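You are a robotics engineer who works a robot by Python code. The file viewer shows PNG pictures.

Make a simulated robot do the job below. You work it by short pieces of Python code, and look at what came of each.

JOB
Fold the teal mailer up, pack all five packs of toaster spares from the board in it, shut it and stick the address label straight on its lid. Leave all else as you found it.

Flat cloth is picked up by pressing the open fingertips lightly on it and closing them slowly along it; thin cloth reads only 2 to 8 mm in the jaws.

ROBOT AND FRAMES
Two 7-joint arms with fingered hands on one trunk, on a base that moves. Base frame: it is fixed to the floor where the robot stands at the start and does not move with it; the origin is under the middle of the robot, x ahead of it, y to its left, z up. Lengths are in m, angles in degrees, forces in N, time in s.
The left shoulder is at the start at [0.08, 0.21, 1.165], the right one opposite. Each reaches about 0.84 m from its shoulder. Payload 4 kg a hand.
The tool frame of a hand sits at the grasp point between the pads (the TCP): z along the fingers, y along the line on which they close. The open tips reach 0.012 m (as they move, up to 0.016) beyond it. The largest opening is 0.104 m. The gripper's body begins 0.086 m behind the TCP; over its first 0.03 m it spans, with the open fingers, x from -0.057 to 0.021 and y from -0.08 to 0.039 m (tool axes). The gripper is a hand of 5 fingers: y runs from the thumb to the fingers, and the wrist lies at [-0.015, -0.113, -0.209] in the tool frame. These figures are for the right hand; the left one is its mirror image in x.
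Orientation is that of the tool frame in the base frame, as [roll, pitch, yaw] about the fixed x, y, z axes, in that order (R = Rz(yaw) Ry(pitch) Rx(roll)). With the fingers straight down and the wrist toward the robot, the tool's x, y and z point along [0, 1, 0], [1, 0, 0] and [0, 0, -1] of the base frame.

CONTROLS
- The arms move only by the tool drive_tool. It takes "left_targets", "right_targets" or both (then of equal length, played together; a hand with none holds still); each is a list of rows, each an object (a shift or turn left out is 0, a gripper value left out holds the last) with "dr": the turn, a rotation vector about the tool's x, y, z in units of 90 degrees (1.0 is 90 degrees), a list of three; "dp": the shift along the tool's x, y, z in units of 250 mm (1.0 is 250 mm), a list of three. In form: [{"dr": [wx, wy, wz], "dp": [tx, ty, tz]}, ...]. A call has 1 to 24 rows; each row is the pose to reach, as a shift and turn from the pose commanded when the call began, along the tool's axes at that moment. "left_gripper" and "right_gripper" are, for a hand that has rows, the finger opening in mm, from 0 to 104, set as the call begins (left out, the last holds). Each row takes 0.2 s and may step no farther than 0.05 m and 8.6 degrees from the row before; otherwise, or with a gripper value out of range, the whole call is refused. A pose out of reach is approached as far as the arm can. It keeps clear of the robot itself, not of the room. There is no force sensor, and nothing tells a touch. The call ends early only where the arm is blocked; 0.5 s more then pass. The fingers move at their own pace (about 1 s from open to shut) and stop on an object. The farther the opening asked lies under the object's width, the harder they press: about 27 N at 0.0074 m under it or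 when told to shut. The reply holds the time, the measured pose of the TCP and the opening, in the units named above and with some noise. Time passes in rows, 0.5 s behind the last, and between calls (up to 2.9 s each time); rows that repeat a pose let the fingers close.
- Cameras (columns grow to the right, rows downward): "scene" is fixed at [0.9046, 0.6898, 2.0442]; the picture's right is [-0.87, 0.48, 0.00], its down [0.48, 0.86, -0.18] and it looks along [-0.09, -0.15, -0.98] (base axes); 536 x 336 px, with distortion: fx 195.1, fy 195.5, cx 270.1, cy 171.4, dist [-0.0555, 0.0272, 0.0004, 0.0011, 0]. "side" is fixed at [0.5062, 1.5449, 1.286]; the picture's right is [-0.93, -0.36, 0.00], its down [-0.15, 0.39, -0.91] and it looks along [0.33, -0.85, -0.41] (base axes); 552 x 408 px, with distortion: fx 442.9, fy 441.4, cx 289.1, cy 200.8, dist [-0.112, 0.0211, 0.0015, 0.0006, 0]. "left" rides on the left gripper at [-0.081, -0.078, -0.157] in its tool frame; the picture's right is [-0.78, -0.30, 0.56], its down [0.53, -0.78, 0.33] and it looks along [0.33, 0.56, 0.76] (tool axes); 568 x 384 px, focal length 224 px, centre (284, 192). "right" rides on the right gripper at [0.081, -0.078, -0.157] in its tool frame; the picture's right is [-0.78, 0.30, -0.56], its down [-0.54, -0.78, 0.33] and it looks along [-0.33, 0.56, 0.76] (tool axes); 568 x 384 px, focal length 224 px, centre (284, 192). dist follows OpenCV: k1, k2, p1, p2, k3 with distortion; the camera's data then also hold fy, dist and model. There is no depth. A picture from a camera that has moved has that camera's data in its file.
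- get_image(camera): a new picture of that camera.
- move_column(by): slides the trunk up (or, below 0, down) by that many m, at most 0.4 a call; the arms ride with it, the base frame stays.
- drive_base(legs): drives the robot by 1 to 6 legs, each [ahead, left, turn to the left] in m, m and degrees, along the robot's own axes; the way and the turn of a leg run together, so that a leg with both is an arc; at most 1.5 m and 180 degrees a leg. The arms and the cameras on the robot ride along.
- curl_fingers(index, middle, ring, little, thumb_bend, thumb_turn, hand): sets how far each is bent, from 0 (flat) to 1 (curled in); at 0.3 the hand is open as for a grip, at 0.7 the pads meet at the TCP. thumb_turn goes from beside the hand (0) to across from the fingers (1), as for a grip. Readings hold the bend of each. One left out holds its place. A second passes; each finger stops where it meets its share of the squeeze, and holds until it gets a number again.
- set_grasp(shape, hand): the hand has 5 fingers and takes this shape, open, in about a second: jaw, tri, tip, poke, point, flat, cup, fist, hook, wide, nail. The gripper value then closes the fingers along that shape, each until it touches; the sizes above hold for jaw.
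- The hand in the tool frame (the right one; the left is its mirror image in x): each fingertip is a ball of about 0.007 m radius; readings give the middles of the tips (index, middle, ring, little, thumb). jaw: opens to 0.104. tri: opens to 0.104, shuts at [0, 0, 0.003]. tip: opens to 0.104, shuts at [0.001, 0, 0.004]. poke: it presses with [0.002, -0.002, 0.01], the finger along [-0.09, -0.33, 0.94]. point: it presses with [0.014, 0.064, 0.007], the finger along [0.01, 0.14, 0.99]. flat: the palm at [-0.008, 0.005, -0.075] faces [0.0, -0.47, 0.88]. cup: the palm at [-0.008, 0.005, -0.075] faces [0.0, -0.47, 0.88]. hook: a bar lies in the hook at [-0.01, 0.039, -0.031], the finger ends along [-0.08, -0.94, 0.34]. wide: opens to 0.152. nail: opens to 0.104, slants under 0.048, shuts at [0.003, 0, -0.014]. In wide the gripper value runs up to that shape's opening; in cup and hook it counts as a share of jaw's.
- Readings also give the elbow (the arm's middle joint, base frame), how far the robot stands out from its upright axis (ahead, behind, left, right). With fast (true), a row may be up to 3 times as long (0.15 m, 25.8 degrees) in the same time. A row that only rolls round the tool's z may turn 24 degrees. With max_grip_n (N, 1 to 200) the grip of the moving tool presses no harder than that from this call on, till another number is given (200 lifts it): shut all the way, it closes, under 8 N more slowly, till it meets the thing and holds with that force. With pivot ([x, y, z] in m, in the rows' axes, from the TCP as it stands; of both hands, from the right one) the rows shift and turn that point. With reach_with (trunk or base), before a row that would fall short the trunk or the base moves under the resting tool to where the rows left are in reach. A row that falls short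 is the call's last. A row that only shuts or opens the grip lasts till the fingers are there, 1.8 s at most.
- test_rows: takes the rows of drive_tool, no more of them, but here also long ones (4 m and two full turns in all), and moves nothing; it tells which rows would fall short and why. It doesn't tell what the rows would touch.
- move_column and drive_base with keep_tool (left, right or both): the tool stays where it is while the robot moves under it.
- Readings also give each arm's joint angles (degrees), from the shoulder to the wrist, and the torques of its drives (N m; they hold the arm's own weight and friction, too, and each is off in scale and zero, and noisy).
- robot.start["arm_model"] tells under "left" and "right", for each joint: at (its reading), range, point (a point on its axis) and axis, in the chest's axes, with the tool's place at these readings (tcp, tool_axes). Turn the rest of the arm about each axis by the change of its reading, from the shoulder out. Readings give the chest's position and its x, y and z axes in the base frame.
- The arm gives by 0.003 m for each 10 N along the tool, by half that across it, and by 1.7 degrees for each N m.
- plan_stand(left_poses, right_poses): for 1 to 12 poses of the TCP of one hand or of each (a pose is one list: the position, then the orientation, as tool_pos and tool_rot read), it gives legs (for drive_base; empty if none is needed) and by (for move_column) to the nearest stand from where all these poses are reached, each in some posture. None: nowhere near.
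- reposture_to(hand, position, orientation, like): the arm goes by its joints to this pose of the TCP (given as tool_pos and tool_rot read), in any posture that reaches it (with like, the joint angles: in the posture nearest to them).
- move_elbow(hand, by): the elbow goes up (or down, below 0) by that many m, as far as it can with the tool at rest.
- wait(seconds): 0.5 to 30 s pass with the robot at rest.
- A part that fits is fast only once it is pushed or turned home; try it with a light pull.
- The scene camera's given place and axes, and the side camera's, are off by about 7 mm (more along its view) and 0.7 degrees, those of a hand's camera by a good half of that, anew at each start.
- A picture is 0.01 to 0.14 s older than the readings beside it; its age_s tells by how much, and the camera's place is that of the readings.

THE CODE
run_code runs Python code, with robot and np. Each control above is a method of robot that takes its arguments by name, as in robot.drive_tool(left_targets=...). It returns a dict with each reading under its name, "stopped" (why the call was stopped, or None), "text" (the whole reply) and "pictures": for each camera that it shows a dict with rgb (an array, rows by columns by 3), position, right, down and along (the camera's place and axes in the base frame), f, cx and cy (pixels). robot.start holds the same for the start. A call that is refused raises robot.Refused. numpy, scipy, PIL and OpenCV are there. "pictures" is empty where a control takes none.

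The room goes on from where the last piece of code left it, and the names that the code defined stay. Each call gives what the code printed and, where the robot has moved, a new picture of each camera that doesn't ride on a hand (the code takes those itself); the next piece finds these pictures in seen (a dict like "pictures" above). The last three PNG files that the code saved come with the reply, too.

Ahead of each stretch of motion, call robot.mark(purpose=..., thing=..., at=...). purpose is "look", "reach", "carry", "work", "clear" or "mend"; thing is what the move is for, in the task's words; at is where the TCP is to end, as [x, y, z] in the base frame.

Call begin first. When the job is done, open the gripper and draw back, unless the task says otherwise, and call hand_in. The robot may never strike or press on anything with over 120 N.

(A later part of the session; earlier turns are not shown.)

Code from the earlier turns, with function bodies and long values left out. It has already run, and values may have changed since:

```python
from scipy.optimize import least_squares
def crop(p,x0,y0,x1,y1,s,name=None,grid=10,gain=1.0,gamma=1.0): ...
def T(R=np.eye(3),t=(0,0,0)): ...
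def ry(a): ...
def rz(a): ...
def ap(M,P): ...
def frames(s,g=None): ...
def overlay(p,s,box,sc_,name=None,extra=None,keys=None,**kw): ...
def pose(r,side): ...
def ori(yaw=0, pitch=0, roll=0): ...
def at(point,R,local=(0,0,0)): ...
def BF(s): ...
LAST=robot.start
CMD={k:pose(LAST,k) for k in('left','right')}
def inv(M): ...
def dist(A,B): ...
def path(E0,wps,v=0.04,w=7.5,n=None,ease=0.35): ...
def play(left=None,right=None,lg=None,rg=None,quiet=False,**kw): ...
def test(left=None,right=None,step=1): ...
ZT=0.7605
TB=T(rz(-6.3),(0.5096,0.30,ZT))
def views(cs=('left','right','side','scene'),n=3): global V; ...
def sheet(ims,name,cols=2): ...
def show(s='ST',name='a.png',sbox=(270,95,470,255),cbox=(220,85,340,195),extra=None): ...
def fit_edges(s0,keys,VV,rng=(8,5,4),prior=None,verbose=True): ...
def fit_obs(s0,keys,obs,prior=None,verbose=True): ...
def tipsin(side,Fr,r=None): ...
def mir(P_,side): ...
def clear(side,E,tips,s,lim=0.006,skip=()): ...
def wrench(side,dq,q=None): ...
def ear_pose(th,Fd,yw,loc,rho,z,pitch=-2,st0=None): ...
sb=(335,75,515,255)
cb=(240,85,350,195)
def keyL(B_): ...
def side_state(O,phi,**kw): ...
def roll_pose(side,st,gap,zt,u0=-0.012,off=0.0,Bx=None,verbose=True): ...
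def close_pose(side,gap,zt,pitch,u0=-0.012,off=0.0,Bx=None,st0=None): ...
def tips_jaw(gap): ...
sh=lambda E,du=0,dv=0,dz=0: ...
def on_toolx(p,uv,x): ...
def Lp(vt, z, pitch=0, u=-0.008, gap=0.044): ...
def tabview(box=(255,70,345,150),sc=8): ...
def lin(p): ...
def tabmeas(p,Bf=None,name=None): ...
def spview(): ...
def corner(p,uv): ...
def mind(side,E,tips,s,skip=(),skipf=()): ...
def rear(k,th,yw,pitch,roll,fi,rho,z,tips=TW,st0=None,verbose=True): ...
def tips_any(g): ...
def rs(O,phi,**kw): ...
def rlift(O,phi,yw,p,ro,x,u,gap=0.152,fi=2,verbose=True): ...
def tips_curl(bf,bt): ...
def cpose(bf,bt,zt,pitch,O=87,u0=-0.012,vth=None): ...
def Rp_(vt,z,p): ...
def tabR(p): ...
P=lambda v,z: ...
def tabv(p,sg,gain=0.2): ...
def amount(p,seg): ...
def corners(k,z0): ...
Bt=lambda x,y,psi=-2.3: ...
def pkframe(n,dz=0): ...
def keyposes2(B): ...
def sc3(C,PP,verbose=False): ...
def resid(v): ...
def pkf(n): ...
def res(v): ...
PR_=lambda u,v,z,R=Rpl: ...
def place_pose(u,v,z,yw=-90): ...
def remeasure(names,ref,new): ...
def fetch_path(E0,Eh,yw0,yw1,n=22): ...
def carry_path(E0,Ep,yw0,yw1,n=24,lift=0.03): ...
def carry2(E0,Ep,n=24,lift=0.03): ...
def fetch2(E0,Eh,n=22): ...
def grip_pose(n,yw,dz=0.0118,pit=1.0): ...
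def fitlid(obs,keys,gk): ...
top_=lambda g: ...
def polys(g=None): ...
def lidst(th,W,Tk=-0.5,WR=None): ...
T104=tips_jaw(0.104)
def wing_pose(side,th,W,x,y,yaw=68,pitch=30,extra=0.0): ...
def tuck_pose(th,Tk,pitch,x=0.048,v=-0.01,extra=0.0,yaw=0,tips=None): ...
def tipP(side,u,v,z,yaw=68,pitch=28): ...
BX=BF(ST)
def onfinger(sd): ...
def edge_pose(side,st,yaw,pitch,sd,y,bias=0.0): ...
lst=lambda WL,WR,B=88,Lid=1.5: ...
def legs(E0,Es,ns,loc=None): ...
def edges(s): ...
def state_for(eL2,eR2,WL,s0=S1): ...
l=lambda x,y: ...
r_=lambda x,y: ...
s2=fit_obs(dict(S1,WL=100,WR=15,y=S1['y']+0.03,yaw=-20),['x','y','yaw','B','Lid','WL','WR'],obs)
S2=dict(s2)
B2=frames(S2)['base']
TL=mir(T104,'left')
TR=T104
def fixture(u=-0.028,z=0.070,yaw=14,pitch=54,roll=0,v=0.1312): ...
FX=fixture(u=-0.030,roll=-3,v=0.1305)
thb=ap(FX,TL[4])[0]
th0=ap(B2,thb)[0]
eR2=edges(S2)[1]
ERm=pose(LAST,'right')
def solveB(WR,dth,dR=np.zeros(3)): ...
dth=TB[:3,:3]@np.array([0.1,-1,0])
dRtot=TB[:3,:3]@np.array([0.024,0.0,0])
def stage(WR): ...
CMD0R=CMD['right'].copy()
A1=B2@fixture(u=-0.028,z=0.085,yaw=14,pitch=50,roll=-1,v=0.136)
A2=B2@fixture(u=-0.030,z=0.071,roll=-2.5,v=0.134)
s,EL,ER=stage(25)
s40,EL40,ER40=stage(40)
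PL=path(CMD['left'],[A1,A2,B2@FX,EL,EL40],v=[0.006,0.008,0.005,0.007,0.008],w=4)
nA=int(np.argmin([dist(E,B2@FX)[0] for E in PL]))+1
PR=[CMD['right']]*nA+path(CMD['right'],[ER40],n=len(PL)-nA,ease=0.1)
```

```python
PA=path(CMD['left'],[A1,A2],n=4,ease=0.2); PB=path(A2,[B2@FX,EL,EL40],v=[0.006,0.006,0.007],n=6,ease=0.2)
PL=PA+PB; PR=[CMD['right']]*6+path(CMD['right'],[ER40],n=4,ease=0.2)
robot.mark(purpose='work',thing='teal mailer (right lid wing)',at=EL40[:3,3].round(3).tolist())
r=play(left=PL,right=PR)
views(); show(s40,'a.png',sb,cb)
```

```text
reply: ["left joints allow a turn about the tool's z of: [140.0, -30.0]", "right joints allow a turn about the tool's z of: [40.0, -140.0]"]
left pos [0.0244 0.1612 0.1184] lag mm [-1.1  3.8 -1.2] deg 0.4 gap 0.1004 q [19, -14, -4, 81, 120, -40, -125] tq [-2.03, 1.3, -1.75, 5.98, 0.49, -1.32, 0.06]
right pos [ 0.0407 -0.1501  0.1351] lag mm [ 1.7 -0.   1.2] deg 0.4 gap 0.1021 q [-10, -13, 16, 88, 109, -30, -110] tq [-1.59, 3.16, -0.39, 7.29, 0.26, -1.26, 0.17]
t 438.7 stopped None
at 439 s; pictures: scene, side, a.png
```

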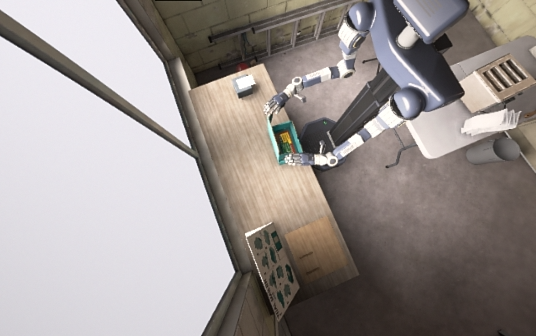

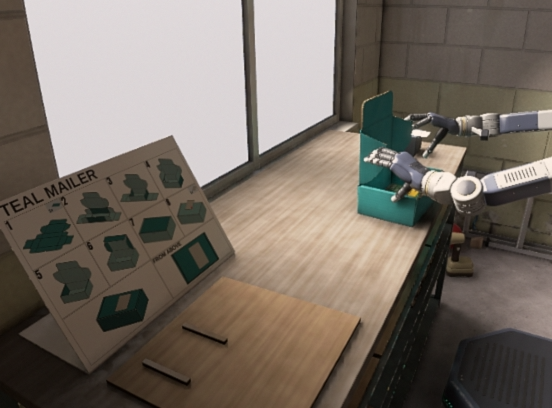

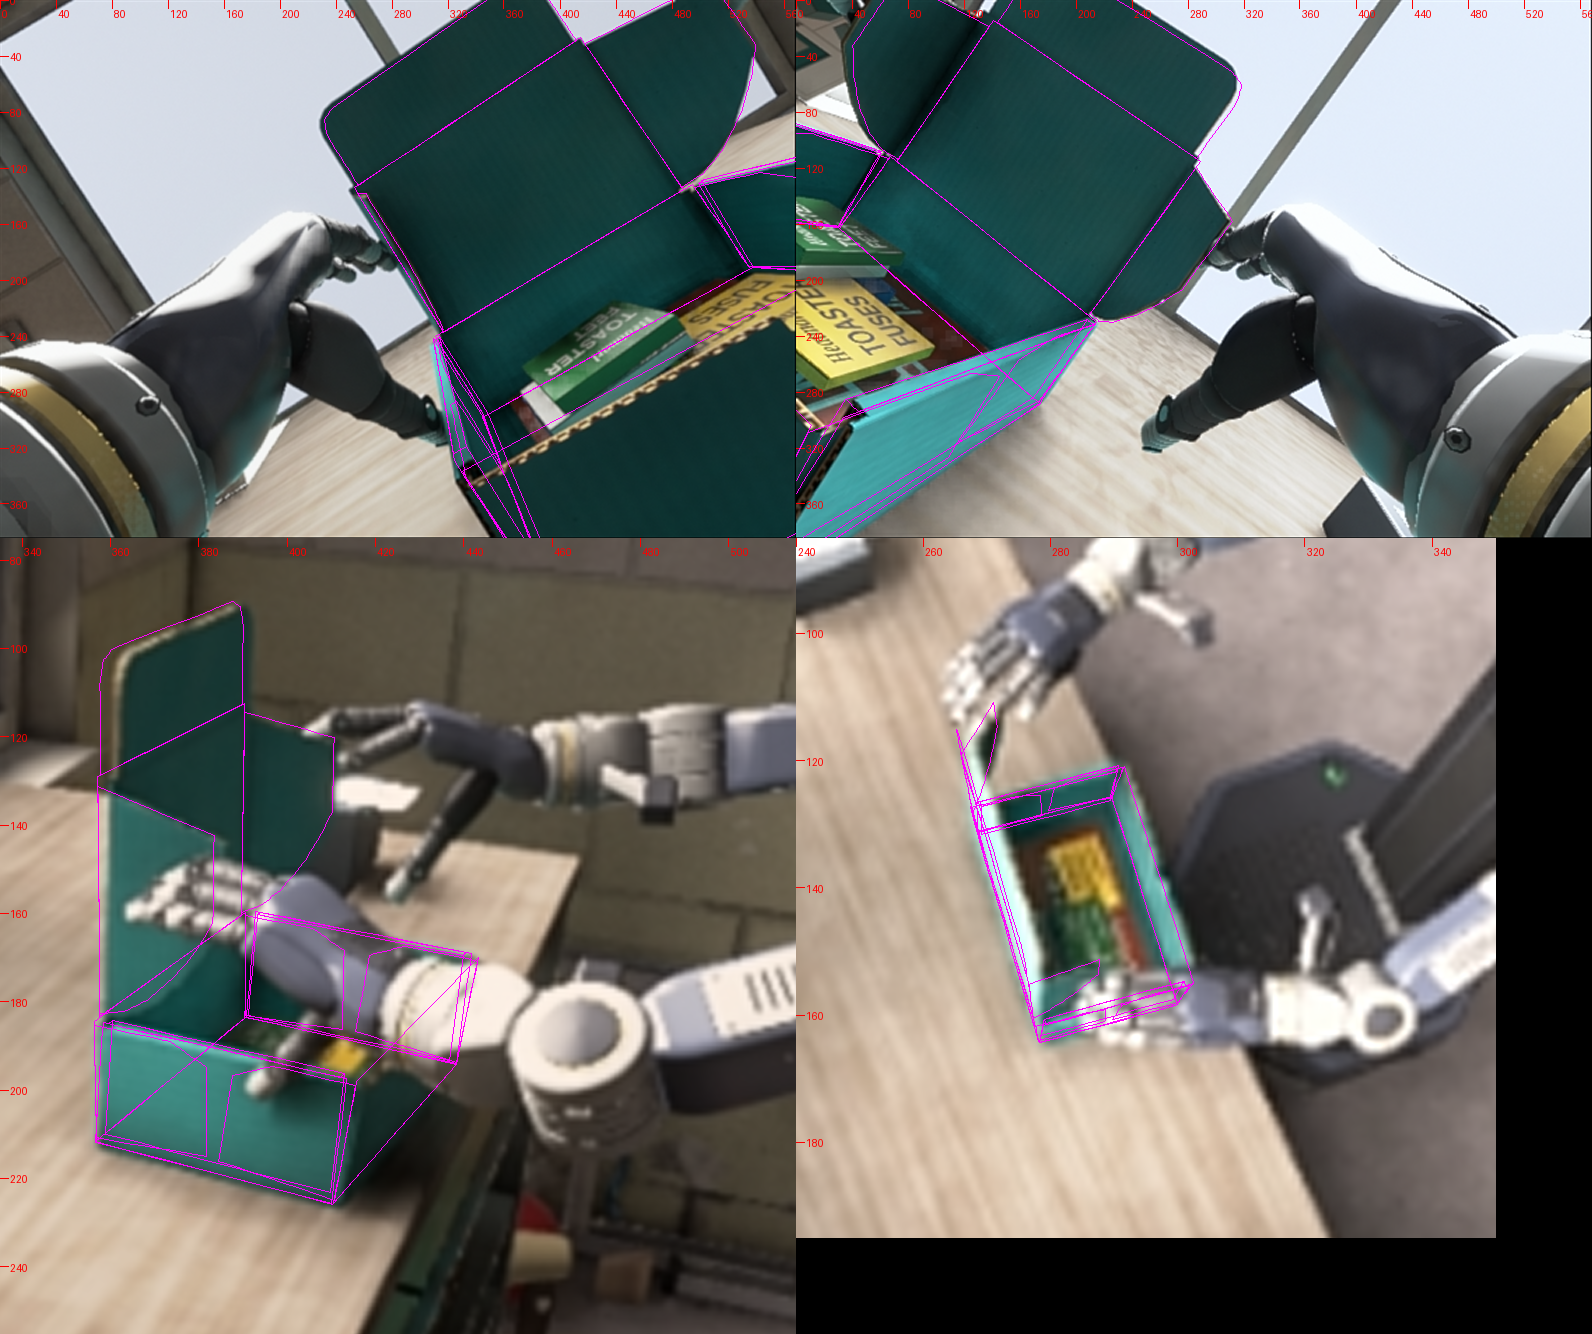

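```python
s3=fit_edges(s40,['x','y','yaw','B','Lid','WL','WR','Tk'],[V['left'],V['right'],V['side']])
B3=BF(s3); print(ap(inv(TB),B3[:3,3]).round(3))
for side in('left','right'):
    E=pose(LAST,side); print(side,tipsin(side,B3).round(4).tolist(),clear(side,E,T104,s3,0.01))
sheet([overlay(V['left'],s3,(220,100,360,340),4.2,gain=1.6),crop(V['left'],220,100,360,340,4.2,None,20,gain=1.6),overlay(V['right'],s3,(190,30,340,270),4.2,gain=1.6)],'a.png',3)
```

```text
[8, 9, 6] x 0.6309(0.002) y 0.3811(0.0009) yaw -13.08(0.7) B 91.34(1) Lid -4.184(2) WL 98(1e+01) WR 40(1e+01) Tk 0(1e+01)
[[0.112 0.094 0.   ]]
left [[0.0293, 0.1091, 0.1569], [0.0389, 0.1236, 0.1625], [0.0405, 0.1409, 0.1636], [0.0275, 0.16, 0.1727], [-0.0348, 0.124, 0.0681]] WL/indexT:-6 OL/thumbT:-4 WL/index2:-4 OL/thumb:-3 SL/thumb:-3 FL/thumbT:-3 FL/thumb:-1
right [[0.064, -0.1662, 0.1705], [0.0753, -0.1794, 0.1753], [0.0808, -0.1954, 0.1792], [0.0734, -0.217, 0.1897], [-0.0015, -0.2072, 0.0896]] WR/index2:5 WR/index1:7
at 439 s; pictures: a.png
```

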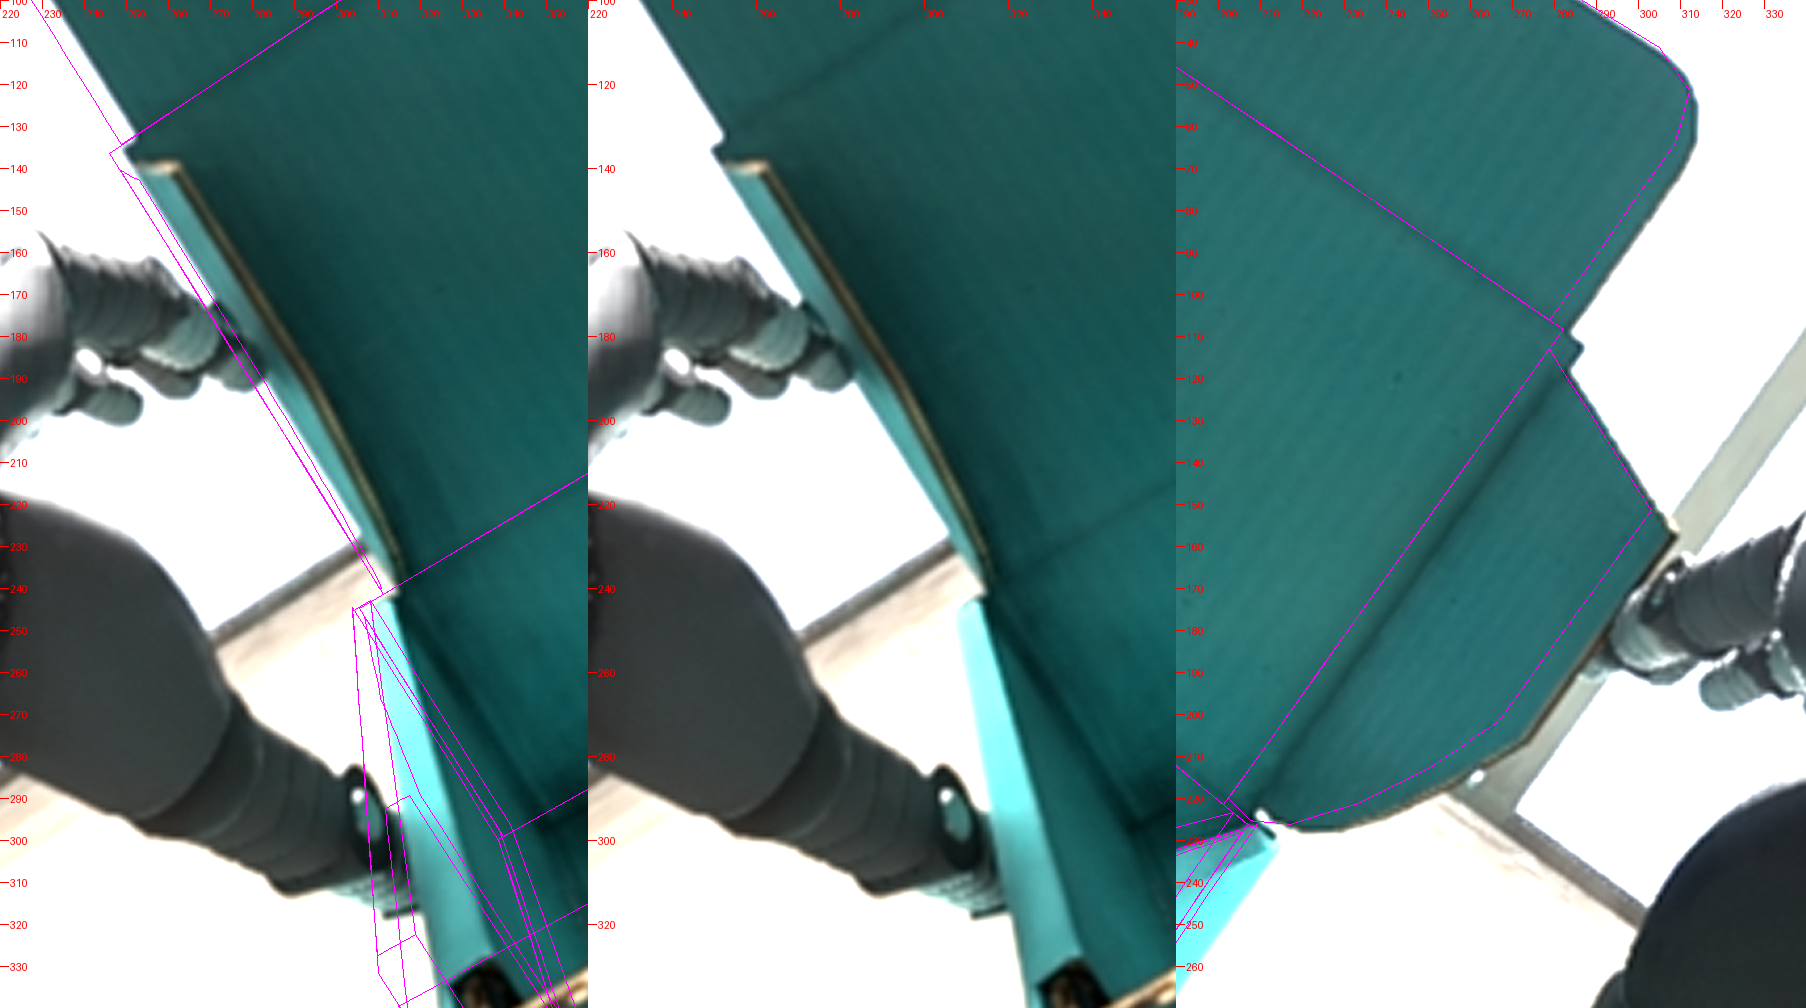

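```python
sheet([crop(V['left'],200,0,568,384,2.4,None,20,gain=2.0),crop(V['right'],0,0,338,384,2.4,None,20,gain=1.8)],'a.png')
sheet([crop(V['side'],340,75,480,240,5.5,None,10),crop(V['scene'],255,95,320,175,11,None,10)],'b.png')
```

```text
at 439 s; pictures: a.png, b.png
```

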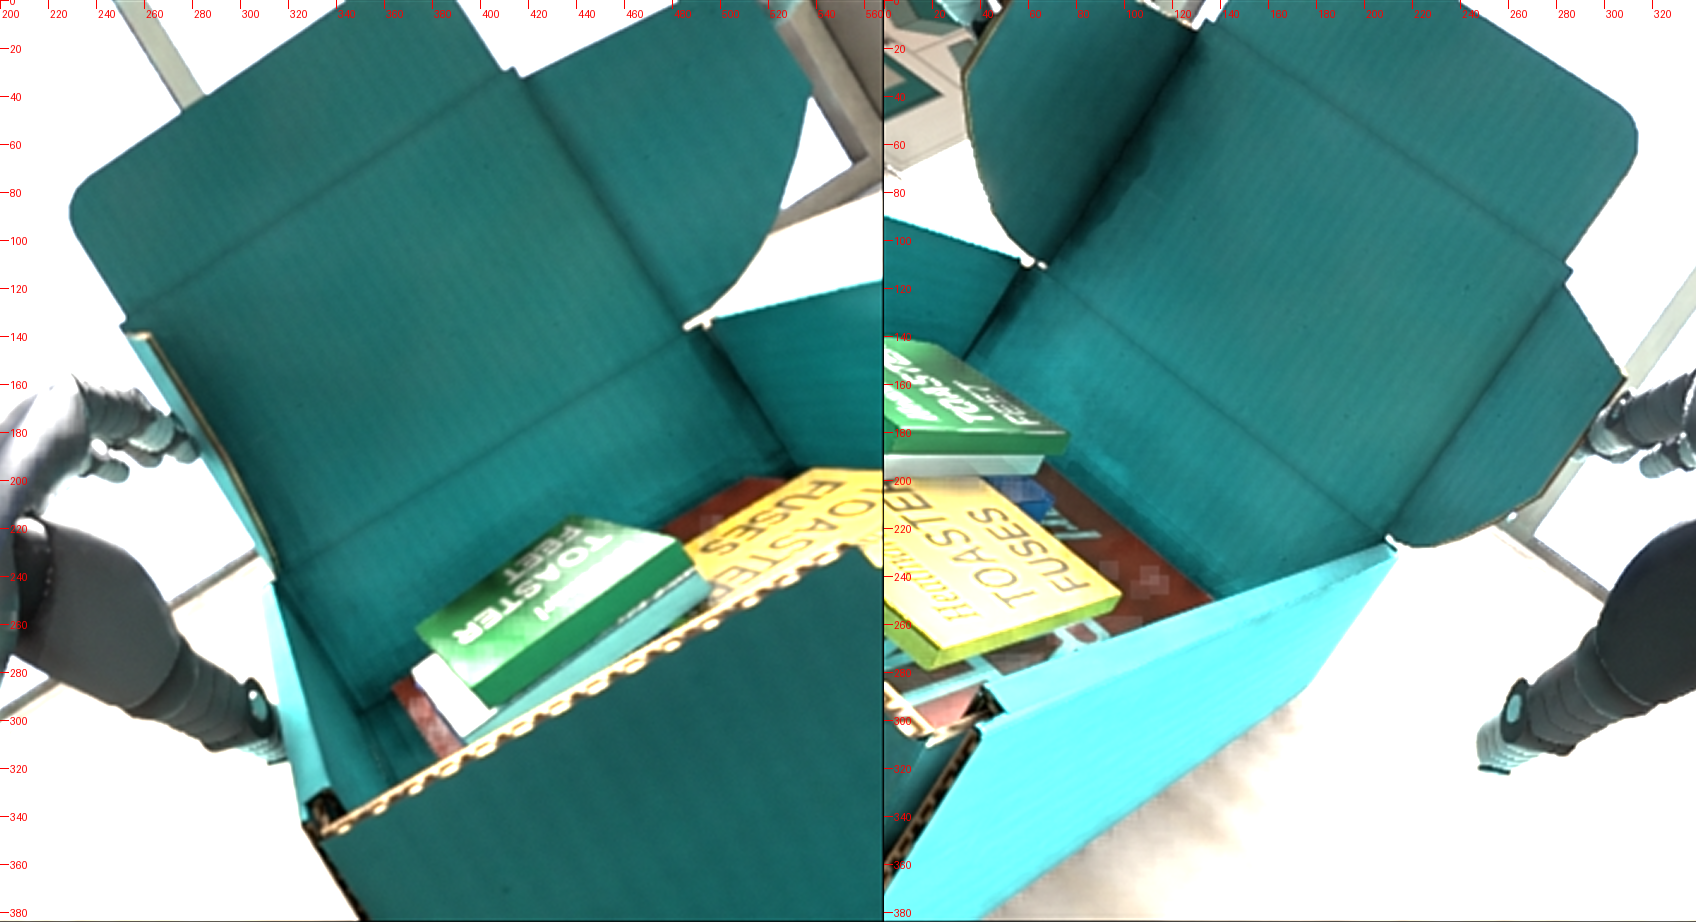

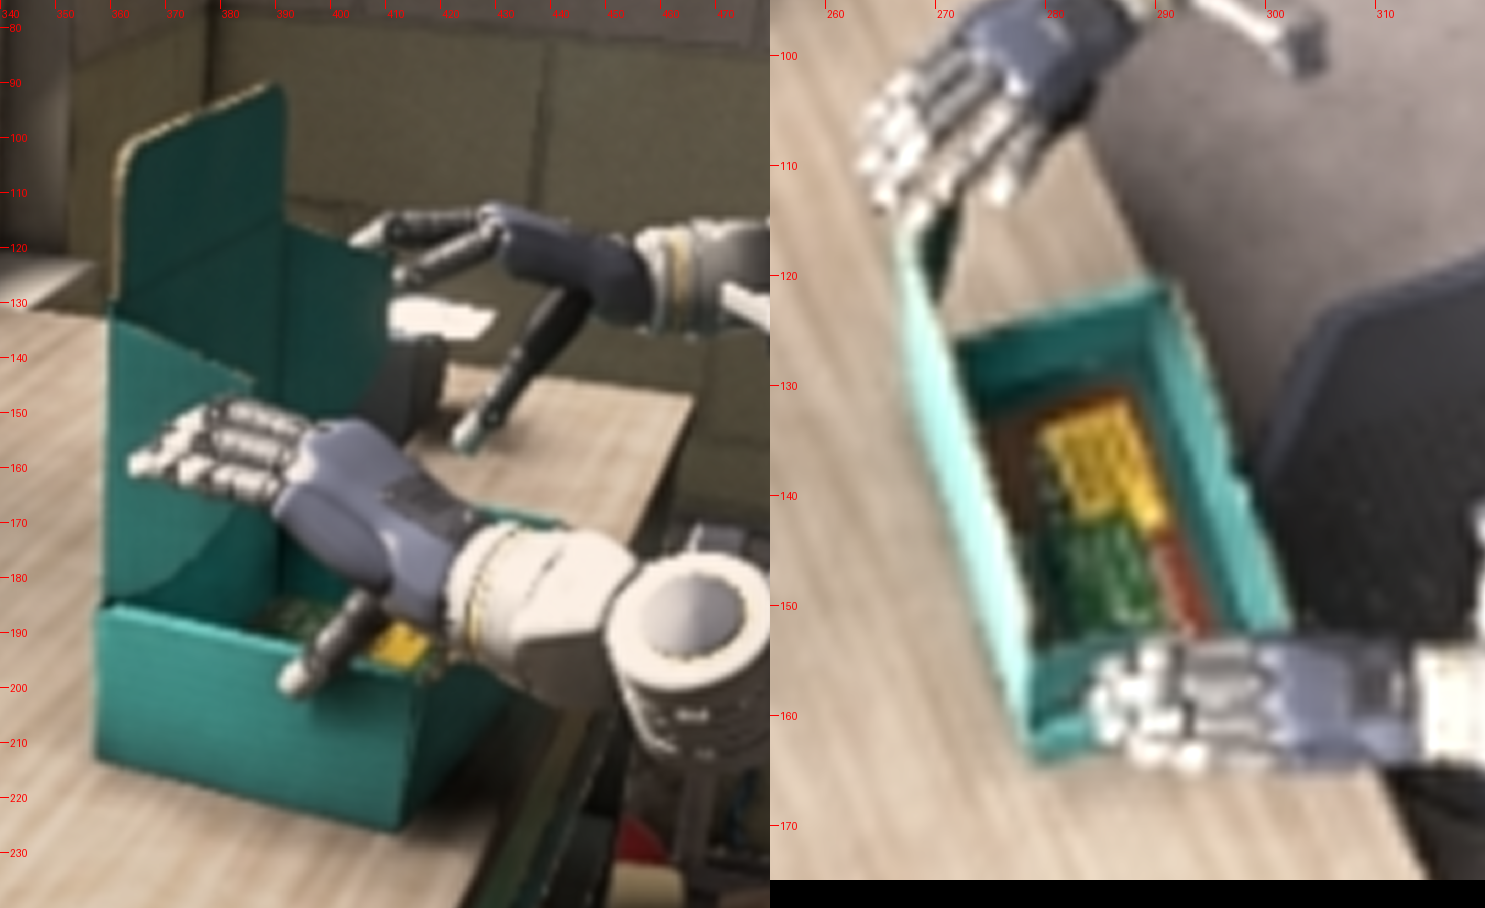

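```python
L_,R_,S_,C_=V['left'],V['right'],V['side'],V['scene']
sd_=lambda x,y:(340+x/5.5,75+y/5.5)
obs=[(L_,'WL',(0.069,-0.118),l(148,335)),(L_,'WL',(0,-0.143),l(131,336)),(L_,'Lid',(0,0.112),l(277,577)),(L_,'Lid',(0,-0.112),l(683,328)),(L_,'Lid',(0.149,-0.112),l(514,67)),(L_,'WR',(0.069,0.066),l(811,92)),(L_,'Lid',(0.149,0.112),l(121,326)),
(R_,'WR',(0.069,0.118),r_(1626,376)),(R_,'WR',(0,0.143),r_(1564,285)),(R_,'WR',(0.069,0.066),r_(1542,497)),(R_,'Lid',(0,-0.112),r_(1387,538)),(R_,'Lid',(0,0.112),r_(1045,266)),(R_,'Lid',(0.149,-0.112),r_(1572,270)),(R_,'Lid',(0.149,0.112),r_(1210,25)),(R_,'WL',(0.069,-0.066),r_(964,72)),
(R_,'base',(0.0765,-0.123),r_(1303,690)),(R_,'base',((0.0765,-0.123),(-0.0765,-0.123)),r_(980,920)),(S_,'base',(-0.0765,0.123),sd_(399,831)),(S_,'base',(0.0765,0.123),sd_(95,758)),(S_,'Lid',(0.149,0.112),sd_(110,310)),(S_,'WL',(0.069,-0.118),sd_(255,378)),(S_,'WR',(0.069,0.118),sd_(388,265))]
s3=fit_obs(s40,['x','y','yaw','B','Lid','WL','WR'],obs)
B3=BF(s3); print(ap(inv(TB),B3[:3,3]).round(3))
for side in('left','right'):
    E=pose(LAST,side); print(side,tipsin(side,B3).round(4).tolist(),'nominal',ap(inv(B3)@E,mir(T104,side)[[0,4]]).round(4).tolist(),clear(side,E,T104,s3,0.01))
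    print({k:v for k,v in LAST.items() if side in k and ('bend' in k or 'finger' in k)})
```

```text
x 0.6238(0.001) y 0.3741(0.0006) yaw -11.41(0.2) B 84.22(1) Lid 3.268(1) WL 98.2(0.8) WR 41.35(1) | res [-0.5 -0.6 -1.7 -1.7  0.2 -1.4 -0.1  0.5 -0.6 -0.4 -1.  -3.3 -0.3 -1.7
  0.   0.8  0.7 -0.4 -0.2 -1.  -0.7  0.1  0.5  2.4  0.7  1.4 -0.7 -1.3
 -0.2  0.4 -0.4  0.2 -0.4 -0.1  0.1  0.6 -0.2 -0.8 -1.7 -0.8 -0.3 -0.1
 -2.5]
[[0.105 0.086 0.   ]]
left [[0.038, 0.1164, 0.1569], [0.048, 0.1307, 0.1625], [0.0501, 0.1479, 0.1636], [0.0377, 0.1674, 0.1727], [-0.0256, 0.1332, 0.0681]] nominal [[0.0425, 0.1149, 0.1645], [-0.0255, 0.1356, 0.0689]] WL/indexT:1 WL/index2:4 OL/thumbT:5 OL/thumb:6 SL/thumb:6 FL/thumbT:7 FL/thumb:8
{'left_finger_gap': 0.1004, 'left_bend': [0.37, 0.3, 0.3, 0.3, 0.33, 0.98], 'left_fingertips': [[-0.0054, 0.0501, 0.0036], [0.0108, 0.0586, 0.0045], [0.0279, 0.0586, 0.0012], [0.0428, 0.0563, -0.0185], [-0.0023, -0.0604, 0.003]]}
right [[0.0647, -0.1597, 0.1705], [0.0756, -0.1733, 0.1753], [0.0806, -0.1894, 0.1792], [0.0726, -0.2108, 0.1897], [-0.002, -0.1988, 0.0896]] nominal [[0.0676, -0.1589, 0.1771], [-0.0023, -0.1984, 0.089]] WR/index2:-3 WR/index1:6 WR/indexT:7
{'right_finger_gap': 0.1021, 'right_bend': [0.35, 0.3, 0.3, 0.3, 0.3, 0.97], 'right_fingertips': [[0.0065, 0.0521, 0.0052], [-0.0104, 0.0584, 0.0049], [-0.0271, 0.0598, 0.0004], [-0.0429, 0.0567, -0.0189], [-0.0005, -0.0595, 0.0017]]}
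at 439 s; pictures: none, as the robot has not moved
```

```python
S3=dict(s3)
thb3=ap(inv(B3)@CMD['left'],TL[4])[0]; th3=ap(CMD['left'],TL[4])[0]; FX3=inv(B3)@CMD['left']
print('thumb cmd in box',thb3)
dR=TB[:3,:3]@np.array([0.012,0.0,0]); ER=T(t=dR)@CMD['right']; tipR=ap(ER,TR[0])[0]
def res(v):
    Bm=T(rz(v[2]),(v[0],v[1],ZT)); return np.r_[(ap(Bm,thb3)[0]-th3-dth*v[3])[:2],(ap(Bm,(0.045,-0.1145,0))[0]-tipR)[:2]]*1000
o=least_squares(res,[S3['x'],S3['y'],S3['yaw'],0.04],x_scale=[.001,.001,1,.001]); s4=dict(S3,x=o.x[0],y=o.x[1],yaw=o.x[2],WR=96)
print(o.x,ap(inv(TB),BF(s4)[:3,3]).round(3)); EL=BF(s4)@FX3
print(clear('right',ER,T104,s4,0.02)); print(clear('left',EL,T104,s4,0.02))
PL=path(CMD['left'],[EL],n=7); PR=path(CMD['right'],[ER],n=5)
robot.mark(purpose='work',thing='teal mailer (right lid wing)',at=EL[:3,3].round(3).tolist())
r=play(left=PL,right=PR)
views(); show(s4,'a.png',sb,cb)
sheet([crop(V['left'],200,0,568,384,2.4,None,20,gain=2.0),crop(V['right'],0,0,338,384,2.4,None,20,gain=1.8)],'b.png')
sheet([crop(V['side'],340,75,480,240,5.5,None,10),crop(V['scene'],255,95,320,175,11,None,10)],'c.png')
```

```text
thumb cmd in box [-0.0242  0.1314  0.07  ]
[ 0.636   0.3228 -5.9402  0.0515] [[0.123 0.037 0.   ]]
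WR/indexT:-1 WR/index2:2 WR/middleT:14 WR/index1:15 WR/middle2:17 SR/thumbT:18 OR/thumbT:18
WL/indexT:-3 WL/index2:1 OL/thumbT:1 OL/thumb:2 SL/thumb:2 FL/thumbT:2 FL/thumb:4
reply: ["left joints allow a turn about the tool's z of: [310.0, -20.0]", "right joints allow a turn about the tool's z of: [150.0, -140.0]"]
left pos [0.0326 0.1101 0.1186] lag mm [-1.8  0.6 -1. ] deg 0.3 gap 0.1045 q [28, -17, -24, 82, 139, -29, -147] tq [-1.59, 0.37, -1.49, 6.08, 0.09, -1.36, -0.01]
right pos [ 0.0515 -0.1514  0.1331] lag mm [ 0.5 -2.  -0.8] deg 0.5 gap 0.1032 q [-10, -11, 16, 87, 108, -30, -109] tq [-1.5, 3.65, -0.92, 8.75, 0.65, -1.61, 0.16]
t 441.1 stopped None
at 441 s; pictures: scene, side, a.png, b.png, c.png
```

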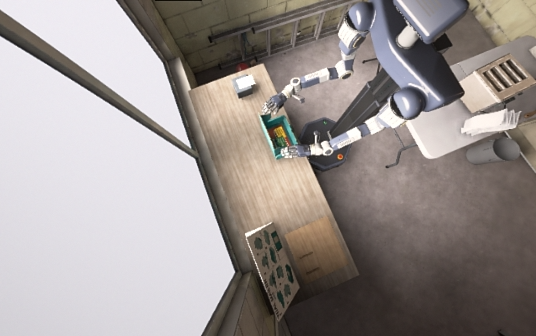

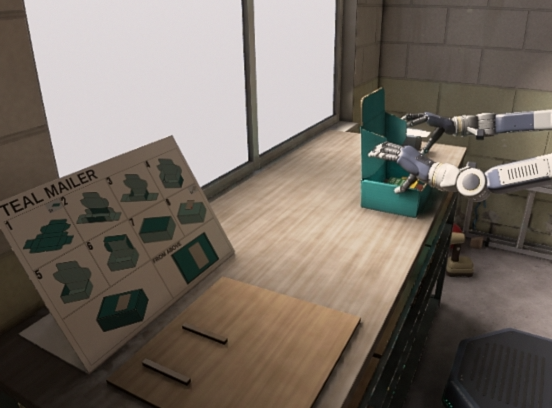

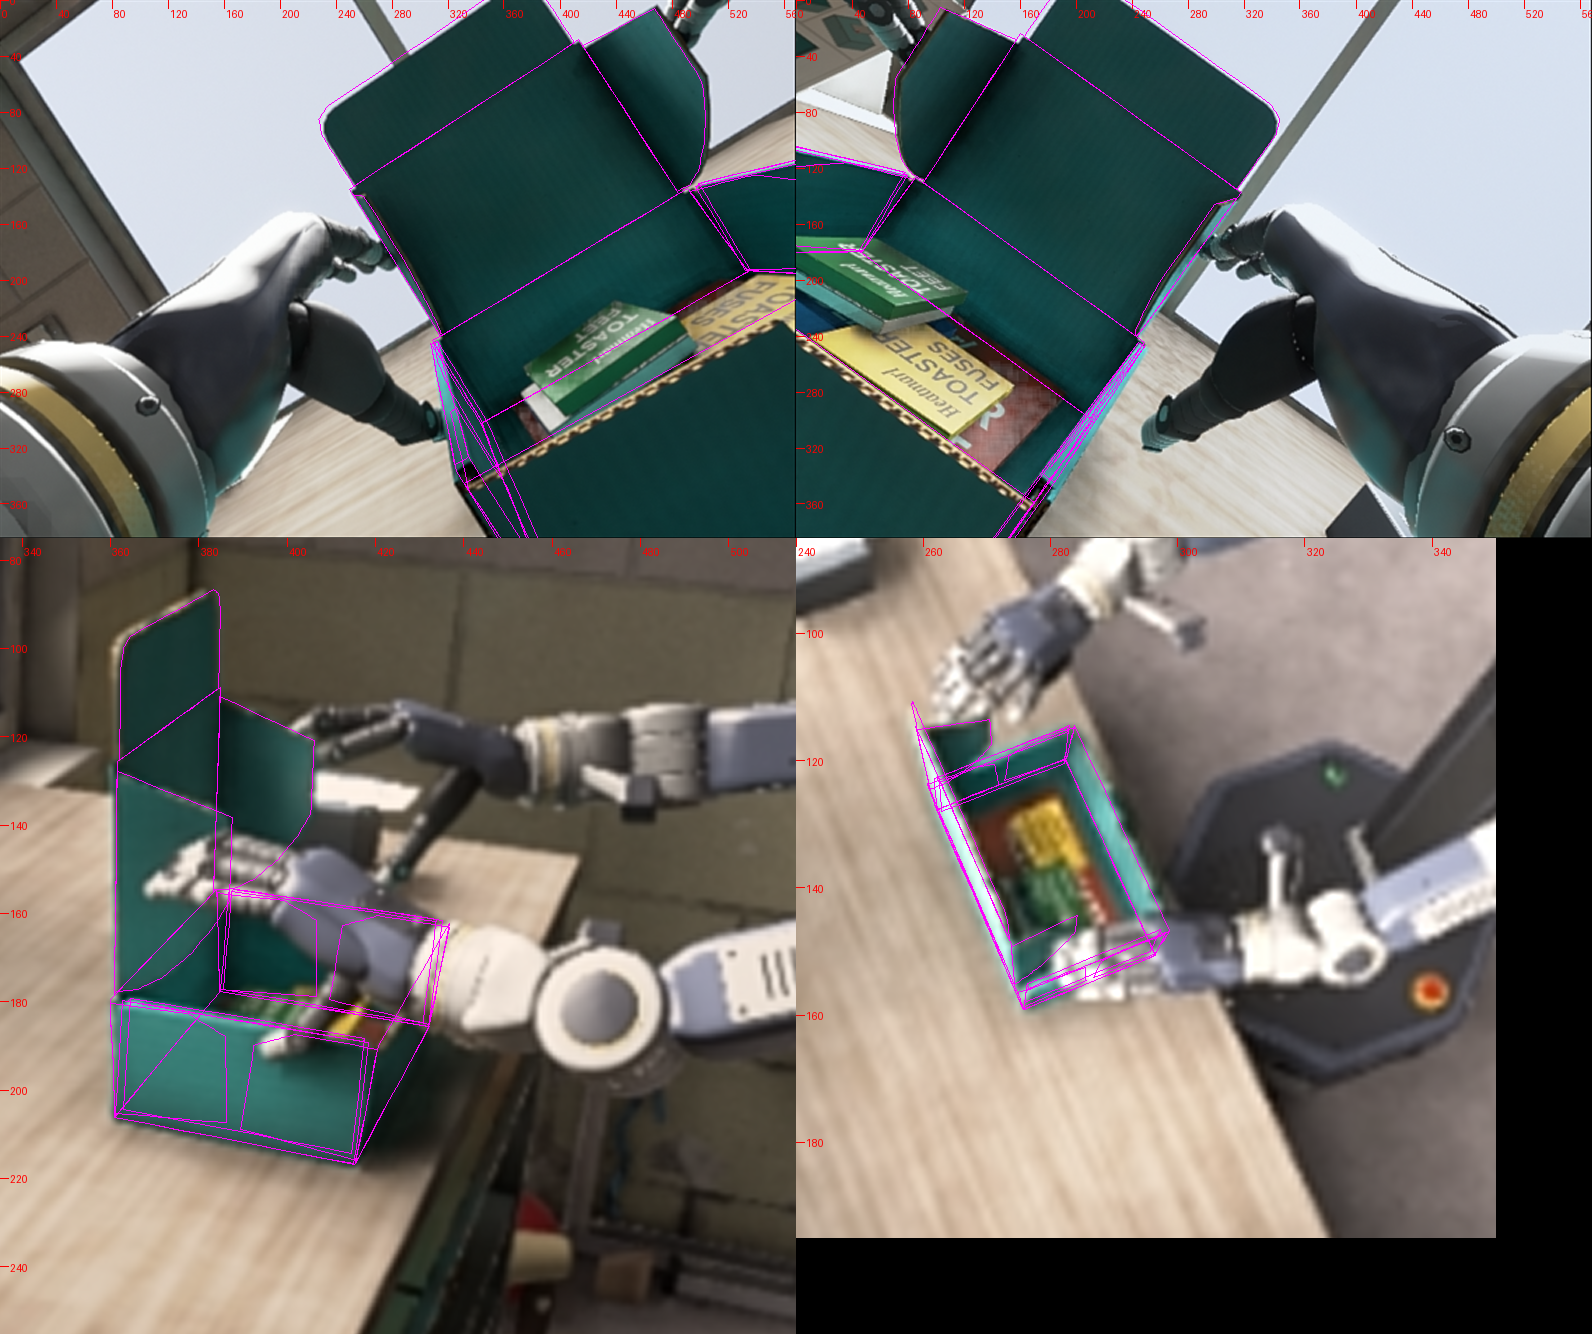

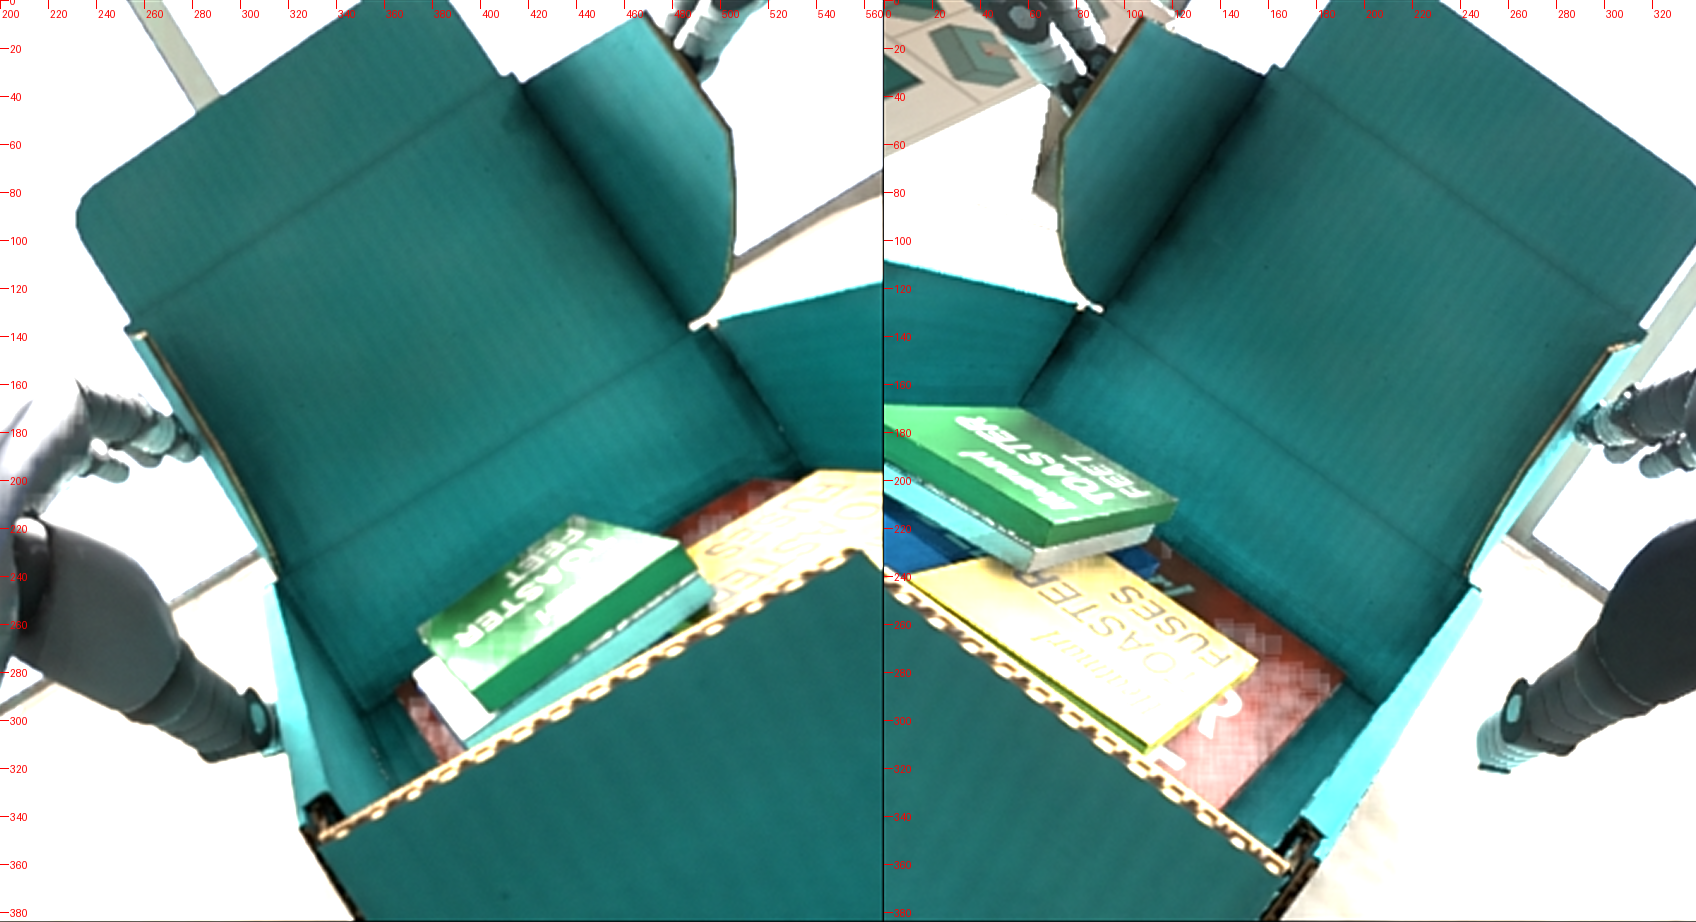

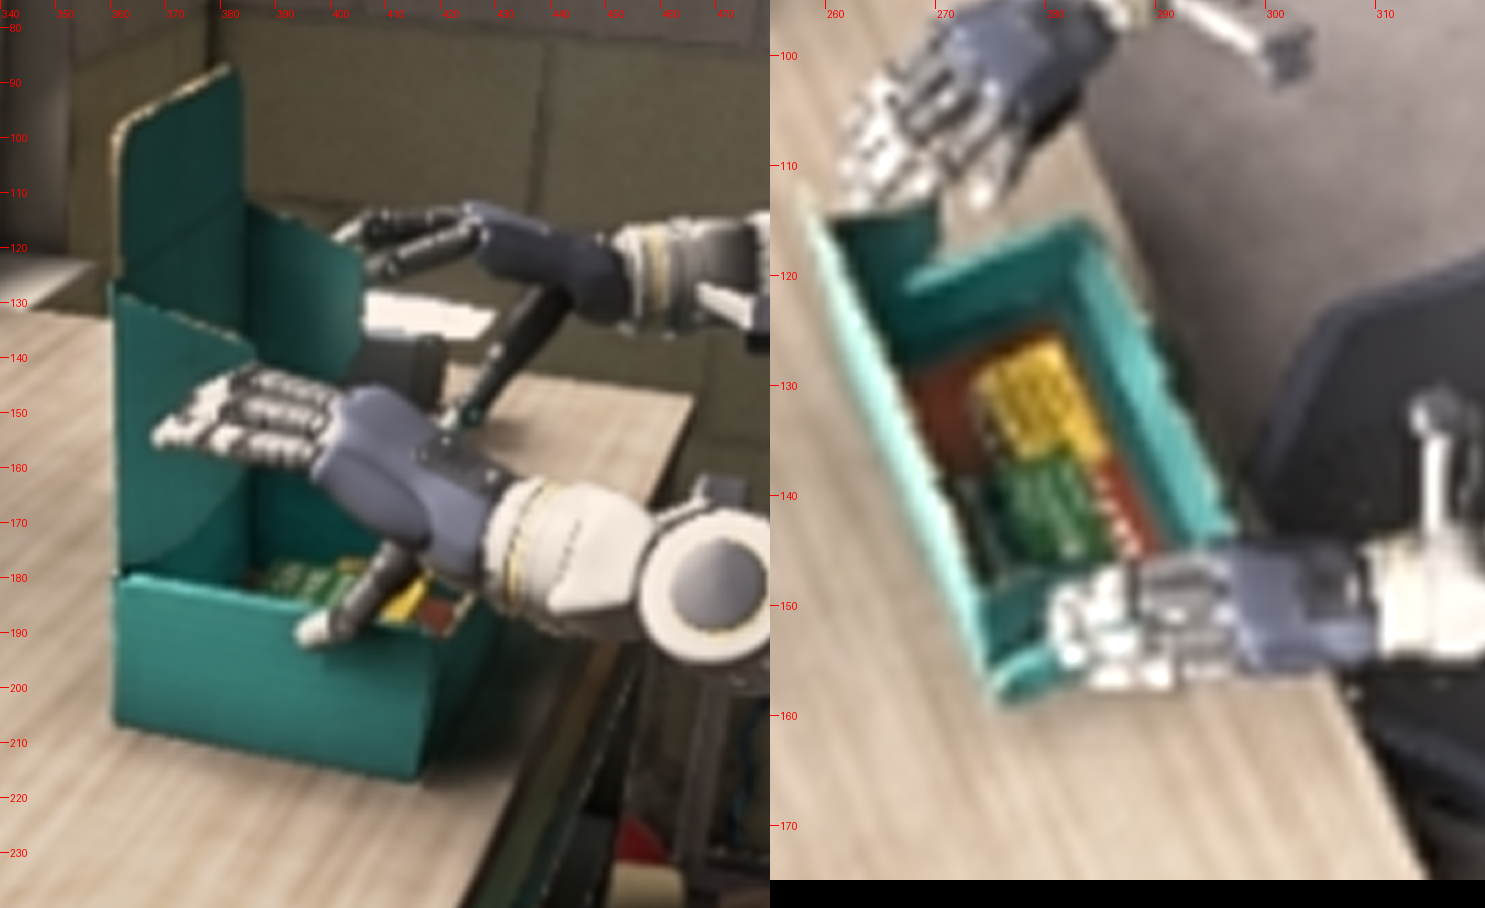

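```python
L_,R_,S_,C_=V['left'],V['right'],V['side'],V['scene']
obs=[(L_,'WL',(0.069,-0.118),l(143,334)),(L_,'Lid',(0,0.112),l(277,579)),(L_,'Lid',(0,-0.112),l(689,328)),(L_,'Lid',(0.149,-0.112),l(512,74)),(L_,'WR',(0.069,0.066),l(729,128)),(L_,'WR',(0.069,0.118),l(646,13)),(L_,'Lid',(0.149,0.112),l(126,328)),
(R_,'WR',(0.069,0.118),r_(1611,347)),(R_,'Lid',(0,-0.112),r_(1468,577)),(R_,'Lid',(0,0.112),r_(1102,310)),(R_,'Lid',(0.149,-0.112),r_(1646,334)),(R_,'Lid',(0.149,0.112),r_(1272,66)),(R_,'WL',(0.069,-0.066),r_(1063,130)),(R_,'WL',(0.069,-0.118),r_(1146,18)),
(S_,'base',(-0.0765,0.123),sd_(417,781)),(S_,'base',(0.0765,0.123),sd_(113,725)),(S_,'Lid',(0.149,0.112),sd_(110,284)),(S_,'WL',(0.069,-0.118),sd_(256,350)),(S_,'WR',(0.069,0.118),sd_(364,265)),
(L_,'F',((0.079,-0.12),(0.079,0.12)),l(600,681)),(R_,'F',((0.079,-0.12),(0.079,0.12)),r_(1050,703)),(L_,'F',(0.079,-0.12),l(322,836)),(R_,'F',(0.079,0.12),r_(1287,869))]
s5=fit_obs(s4,['x','y','yaw','B','Lid','WL','WR','F'],obs)
ST=dict(s5); BX=BF(ST); RB=BX[:3,:3]; print(ap(inv(TB),BX[:3,3]).round(3))
for side in('left','right'):
    E=pose(LAST,side); print(side,tipsin(side,BX).round(4).tolist(),'cmd',ap(inv(BX)@CMD[side],mir(T104,side)[[0,4]]).round(4).tolist(),clear(side,E,T104,ST,0.01))
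    print({k:v for k,v in LAST.items() if side in k and ('bend' in k or 'finger' in k)})
    k='WL' if side=='left' else 'WR'; print('on wing',ap(inv(frames(ST)[k])@BX,tipsin(side,BX)[0]).round(4))
print([(j['range']) for j in robot.start['arm_model']['left']['joints']] if 'joints' in robot.start['arm_model']['left'] else robot.start['arm_model']['left'].keys())
```

```text
x 0.6333(0.002) y 0.3227(0.0004) yaw -6.067(0.1) B 83.34(1) Lid 2.054(2) WL 98.47(0.7) WR 93.45(0.8) F 86.78(1) | res [ 0.4 -0.7 -0.1 -1.  -0.4  1.3 -0.8 -0.3 -0.6  0.3 -1.8 -1.7 -1.6 -0.8
  0.7  2.2  0.3  1.  -0.4  1.4  0.3 -0.7  1.2 -0.6 -0.1  1.3 -0.7 -1.1
  0.3  0.1  1.  -0.4  0.1 -1.  -0.  -1.4 -0.5 -3.3  0.3  0.5 -1.2 -0.3
 -0.1  1.4]
[[0.12  0.036 0.   ]]
left [[0.0415, 0.1132, 0.157], [0.0497, 0.1282, 0.1627], [0.0518, 0.1455, 0.1639], [0.0392, 0.1649, 0.1729], [-0.0233, 0.1321, 0.0711]] cmd [[0.046, 0.1119, 0.1659], [-0.0219, 0.1317, 0.07]] WL/indexT:-1 OL/thumbT:2 WL/index2:2 OL/thumb:3 SL/thumb:3 FL/thumbT:4 FL/thumb:5
{'left_finger_gap': 0.1045, 'left_bend': [0.36, 0.3, 0.3, 0.3, 0.37, 0.97], 'left_fingertips': [[-0.0056, 0.051, 0.0052], [0.0108, 0.0586, 0.0045], [0.0279, 0.0586, 0.0012], [0.0428, 0.0563, -0.0185], [-0.0007, -0.058, 0.0012]]}
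on wing [[ 0.0495 -0.074  -0.0087]]
right [[0.0473, -0.1173, 0.1734], [0.055, -0.1317, 0.1732], [0.0584, -0.1482, 0.1772], [0.0484, -0.1687, 0.1876], [-0.0256, -0.15, 0.087]] cmd [[0.0479, -0.114, 0.1757], [-0.0254, -0.1475, 0.088]] WR/indexT:-1 WR/index2:2
{'right_finger_gap': 0.1032, 'right_bend': [0.3, 0.3, 0.3, 0.3, 0.3, 0.97], 'right_fingertips': [[0.0057, 0.0569, 0.0032], [-0.0104, 0.0584, 0.0049], [-0.0271, 0.0598, 0.0004], [-0.0429, 0.0567, -0.0189], [-0.0007, -0.0606, 0.0015]]}
on wing [[ 0.0454  0.0908 -0.0082]]
dict_keys(['at', 'range', 'point', 'axis', 'slides', 'tcp', 'tool_axes'])
at 441 s; pictures: none, as the robot has not moved
```

```python
print(robot.start['arm_model']['left']['range'])
def lid2(th,B,WL,WR,Tk=0): return dict(ST,B=B,Lid=180-B-th,WL=WL,WR=WR,Tk=Tk)
def tip_on(side,s,x,y,d=0.0085):
    k='WL' if side=='left' else 'WR'; sg=1 if side=='left' else -1
    return ap(frames(s)[k],(x,-sg*y,-d))[0]
DESC=[(94.6,83.3),(86,89),(77,90),(66,90),(55,90),(45,90)]
Lo=[(14,54,-3),(18,51,-1),(21,48,0),(23,45,0),(24,43,0),(24,41,0)]
Ro=[(20.3,48,0),(21,47,0),(22,46,0),(23,44,0),(24,42,0),(24,41,0)]
DP_={'left':[],'right':[]}; DS=[]
for i,(th,B_) in enumerate(DESC):
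    s=lid2(th,B_,99+min(i,2)*0.7,97+min(i,2)*1.7); DS.append(s)
    EL=at(tip_on('left',s,0.0475,0.0815),RB@ori(-Lo[i][0],Lo[i][1],Lo[i][2]),TL[0]); ER=at(tip_on('right',s,0.0455,0.092),RB@ori(*Ro[i]),TR[0])
    DP_['left'].append(EL); DP_['right'].append(ER)
    print(th,ap(inv(BX)@EL,TL[[0,4]]).round(4).tolist(),clear('left',EL,T104,s,0.01),'|',ap(inv(BX)@ER,TR[0]).round(4).tolist(),clear('right',ER,T104,s,0.01))
print(np.round(dist(CMD['left'],DP_['left'][0]),4),np.round(dist(CMD['right'],DP_['right'][0]),4))
test(left=path(CMD['left'],DP_['left'][1:],v=0.01),right=path(CMD['right'],DP_['right'][1:],v=0.01))
```

```text
[[-107.0, 107.0], [-66.0, 124.0], [-147.0, 147.0], [2.0, 147.0], [-164.0, 164.0], [-115.0, 115.0], [-172.0, 172.0]]
94.6 [[0.0442, 0.1128, 0.1643], [-0.0243, 0.1309, 0.0684]] WL/indexT:0 OL/thumbT:0 OL/thumb:1 SL/thumb:1 FL/thumbT:2 WL/index2:3 FL/thumb:3 | [[0.047, -0.1148, 0.1746]] WR/indexT:0 WR/index2:3
86 [[0.0241, 0.1122, 0.1576], [-0.0465, 0.1398, 0.0657]] WL/indexT:0 WL/index2:3 OL/thumbT:9 | [[0.0253, -0.1134, 0.1682]] WR/indexT:0 WR/index2:3
77 [[0.0112, 0.1116, 0.1483], [-0.0617, 0.1461, 0.0605]] WL/indexT:0 WL/index2:3 | [[0.0107, -0.112, 0.1589]] WR/indexT:0 WR/index2:4
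66 [[-0.0007, 0.1116, 0.1345], [-0.0765, 0.1503, 0.0511]] WL/indexT:0 WL/index2:3 | [[-0.0032, -0.112, 0.1449]] WR/indexT:0 WR/index2:3
55 [[-0.0098, 0.1116, 0.1188], [-0.0875, 0.1528, 0.0384]] WL/indexT:0 WL/index2:3 | [[-0.0142, -0.112, 0.1285]] WR/indexT:0 WR/index2:3
45 [[-0.0152, 0.1116, 0.1032], [-0.0955, 0.1539, 0.0259]] WL/indexT:0 WL/index2:3 | [[-0.0213, -0.112, 0.112]] WR/indexT:0 WR/index2:3
[0.0027 1.416 ] [0.0016 0.0652]
left every row is in reach
left fingertips at the last pose, as now bent (base frame): [[0.626, 0.439, 0.857], [0.639, 0.45, 0.863], [0.645, 0.466, 0.865], [0.64, 0.486, 0.879], [0.555, 0.486, 0.788]]
right every row is in reach
right fingertips at the last pose, as now bent (base frame): [[0.599, 0.212, 0.872], [0.606, 0.197, 0.872], [0.609, 0.181, 0.876], [0.6, 0.162, 0.888], [0.516, 0.18, 0.796]]
at 441 s; pictures: scene, side
```

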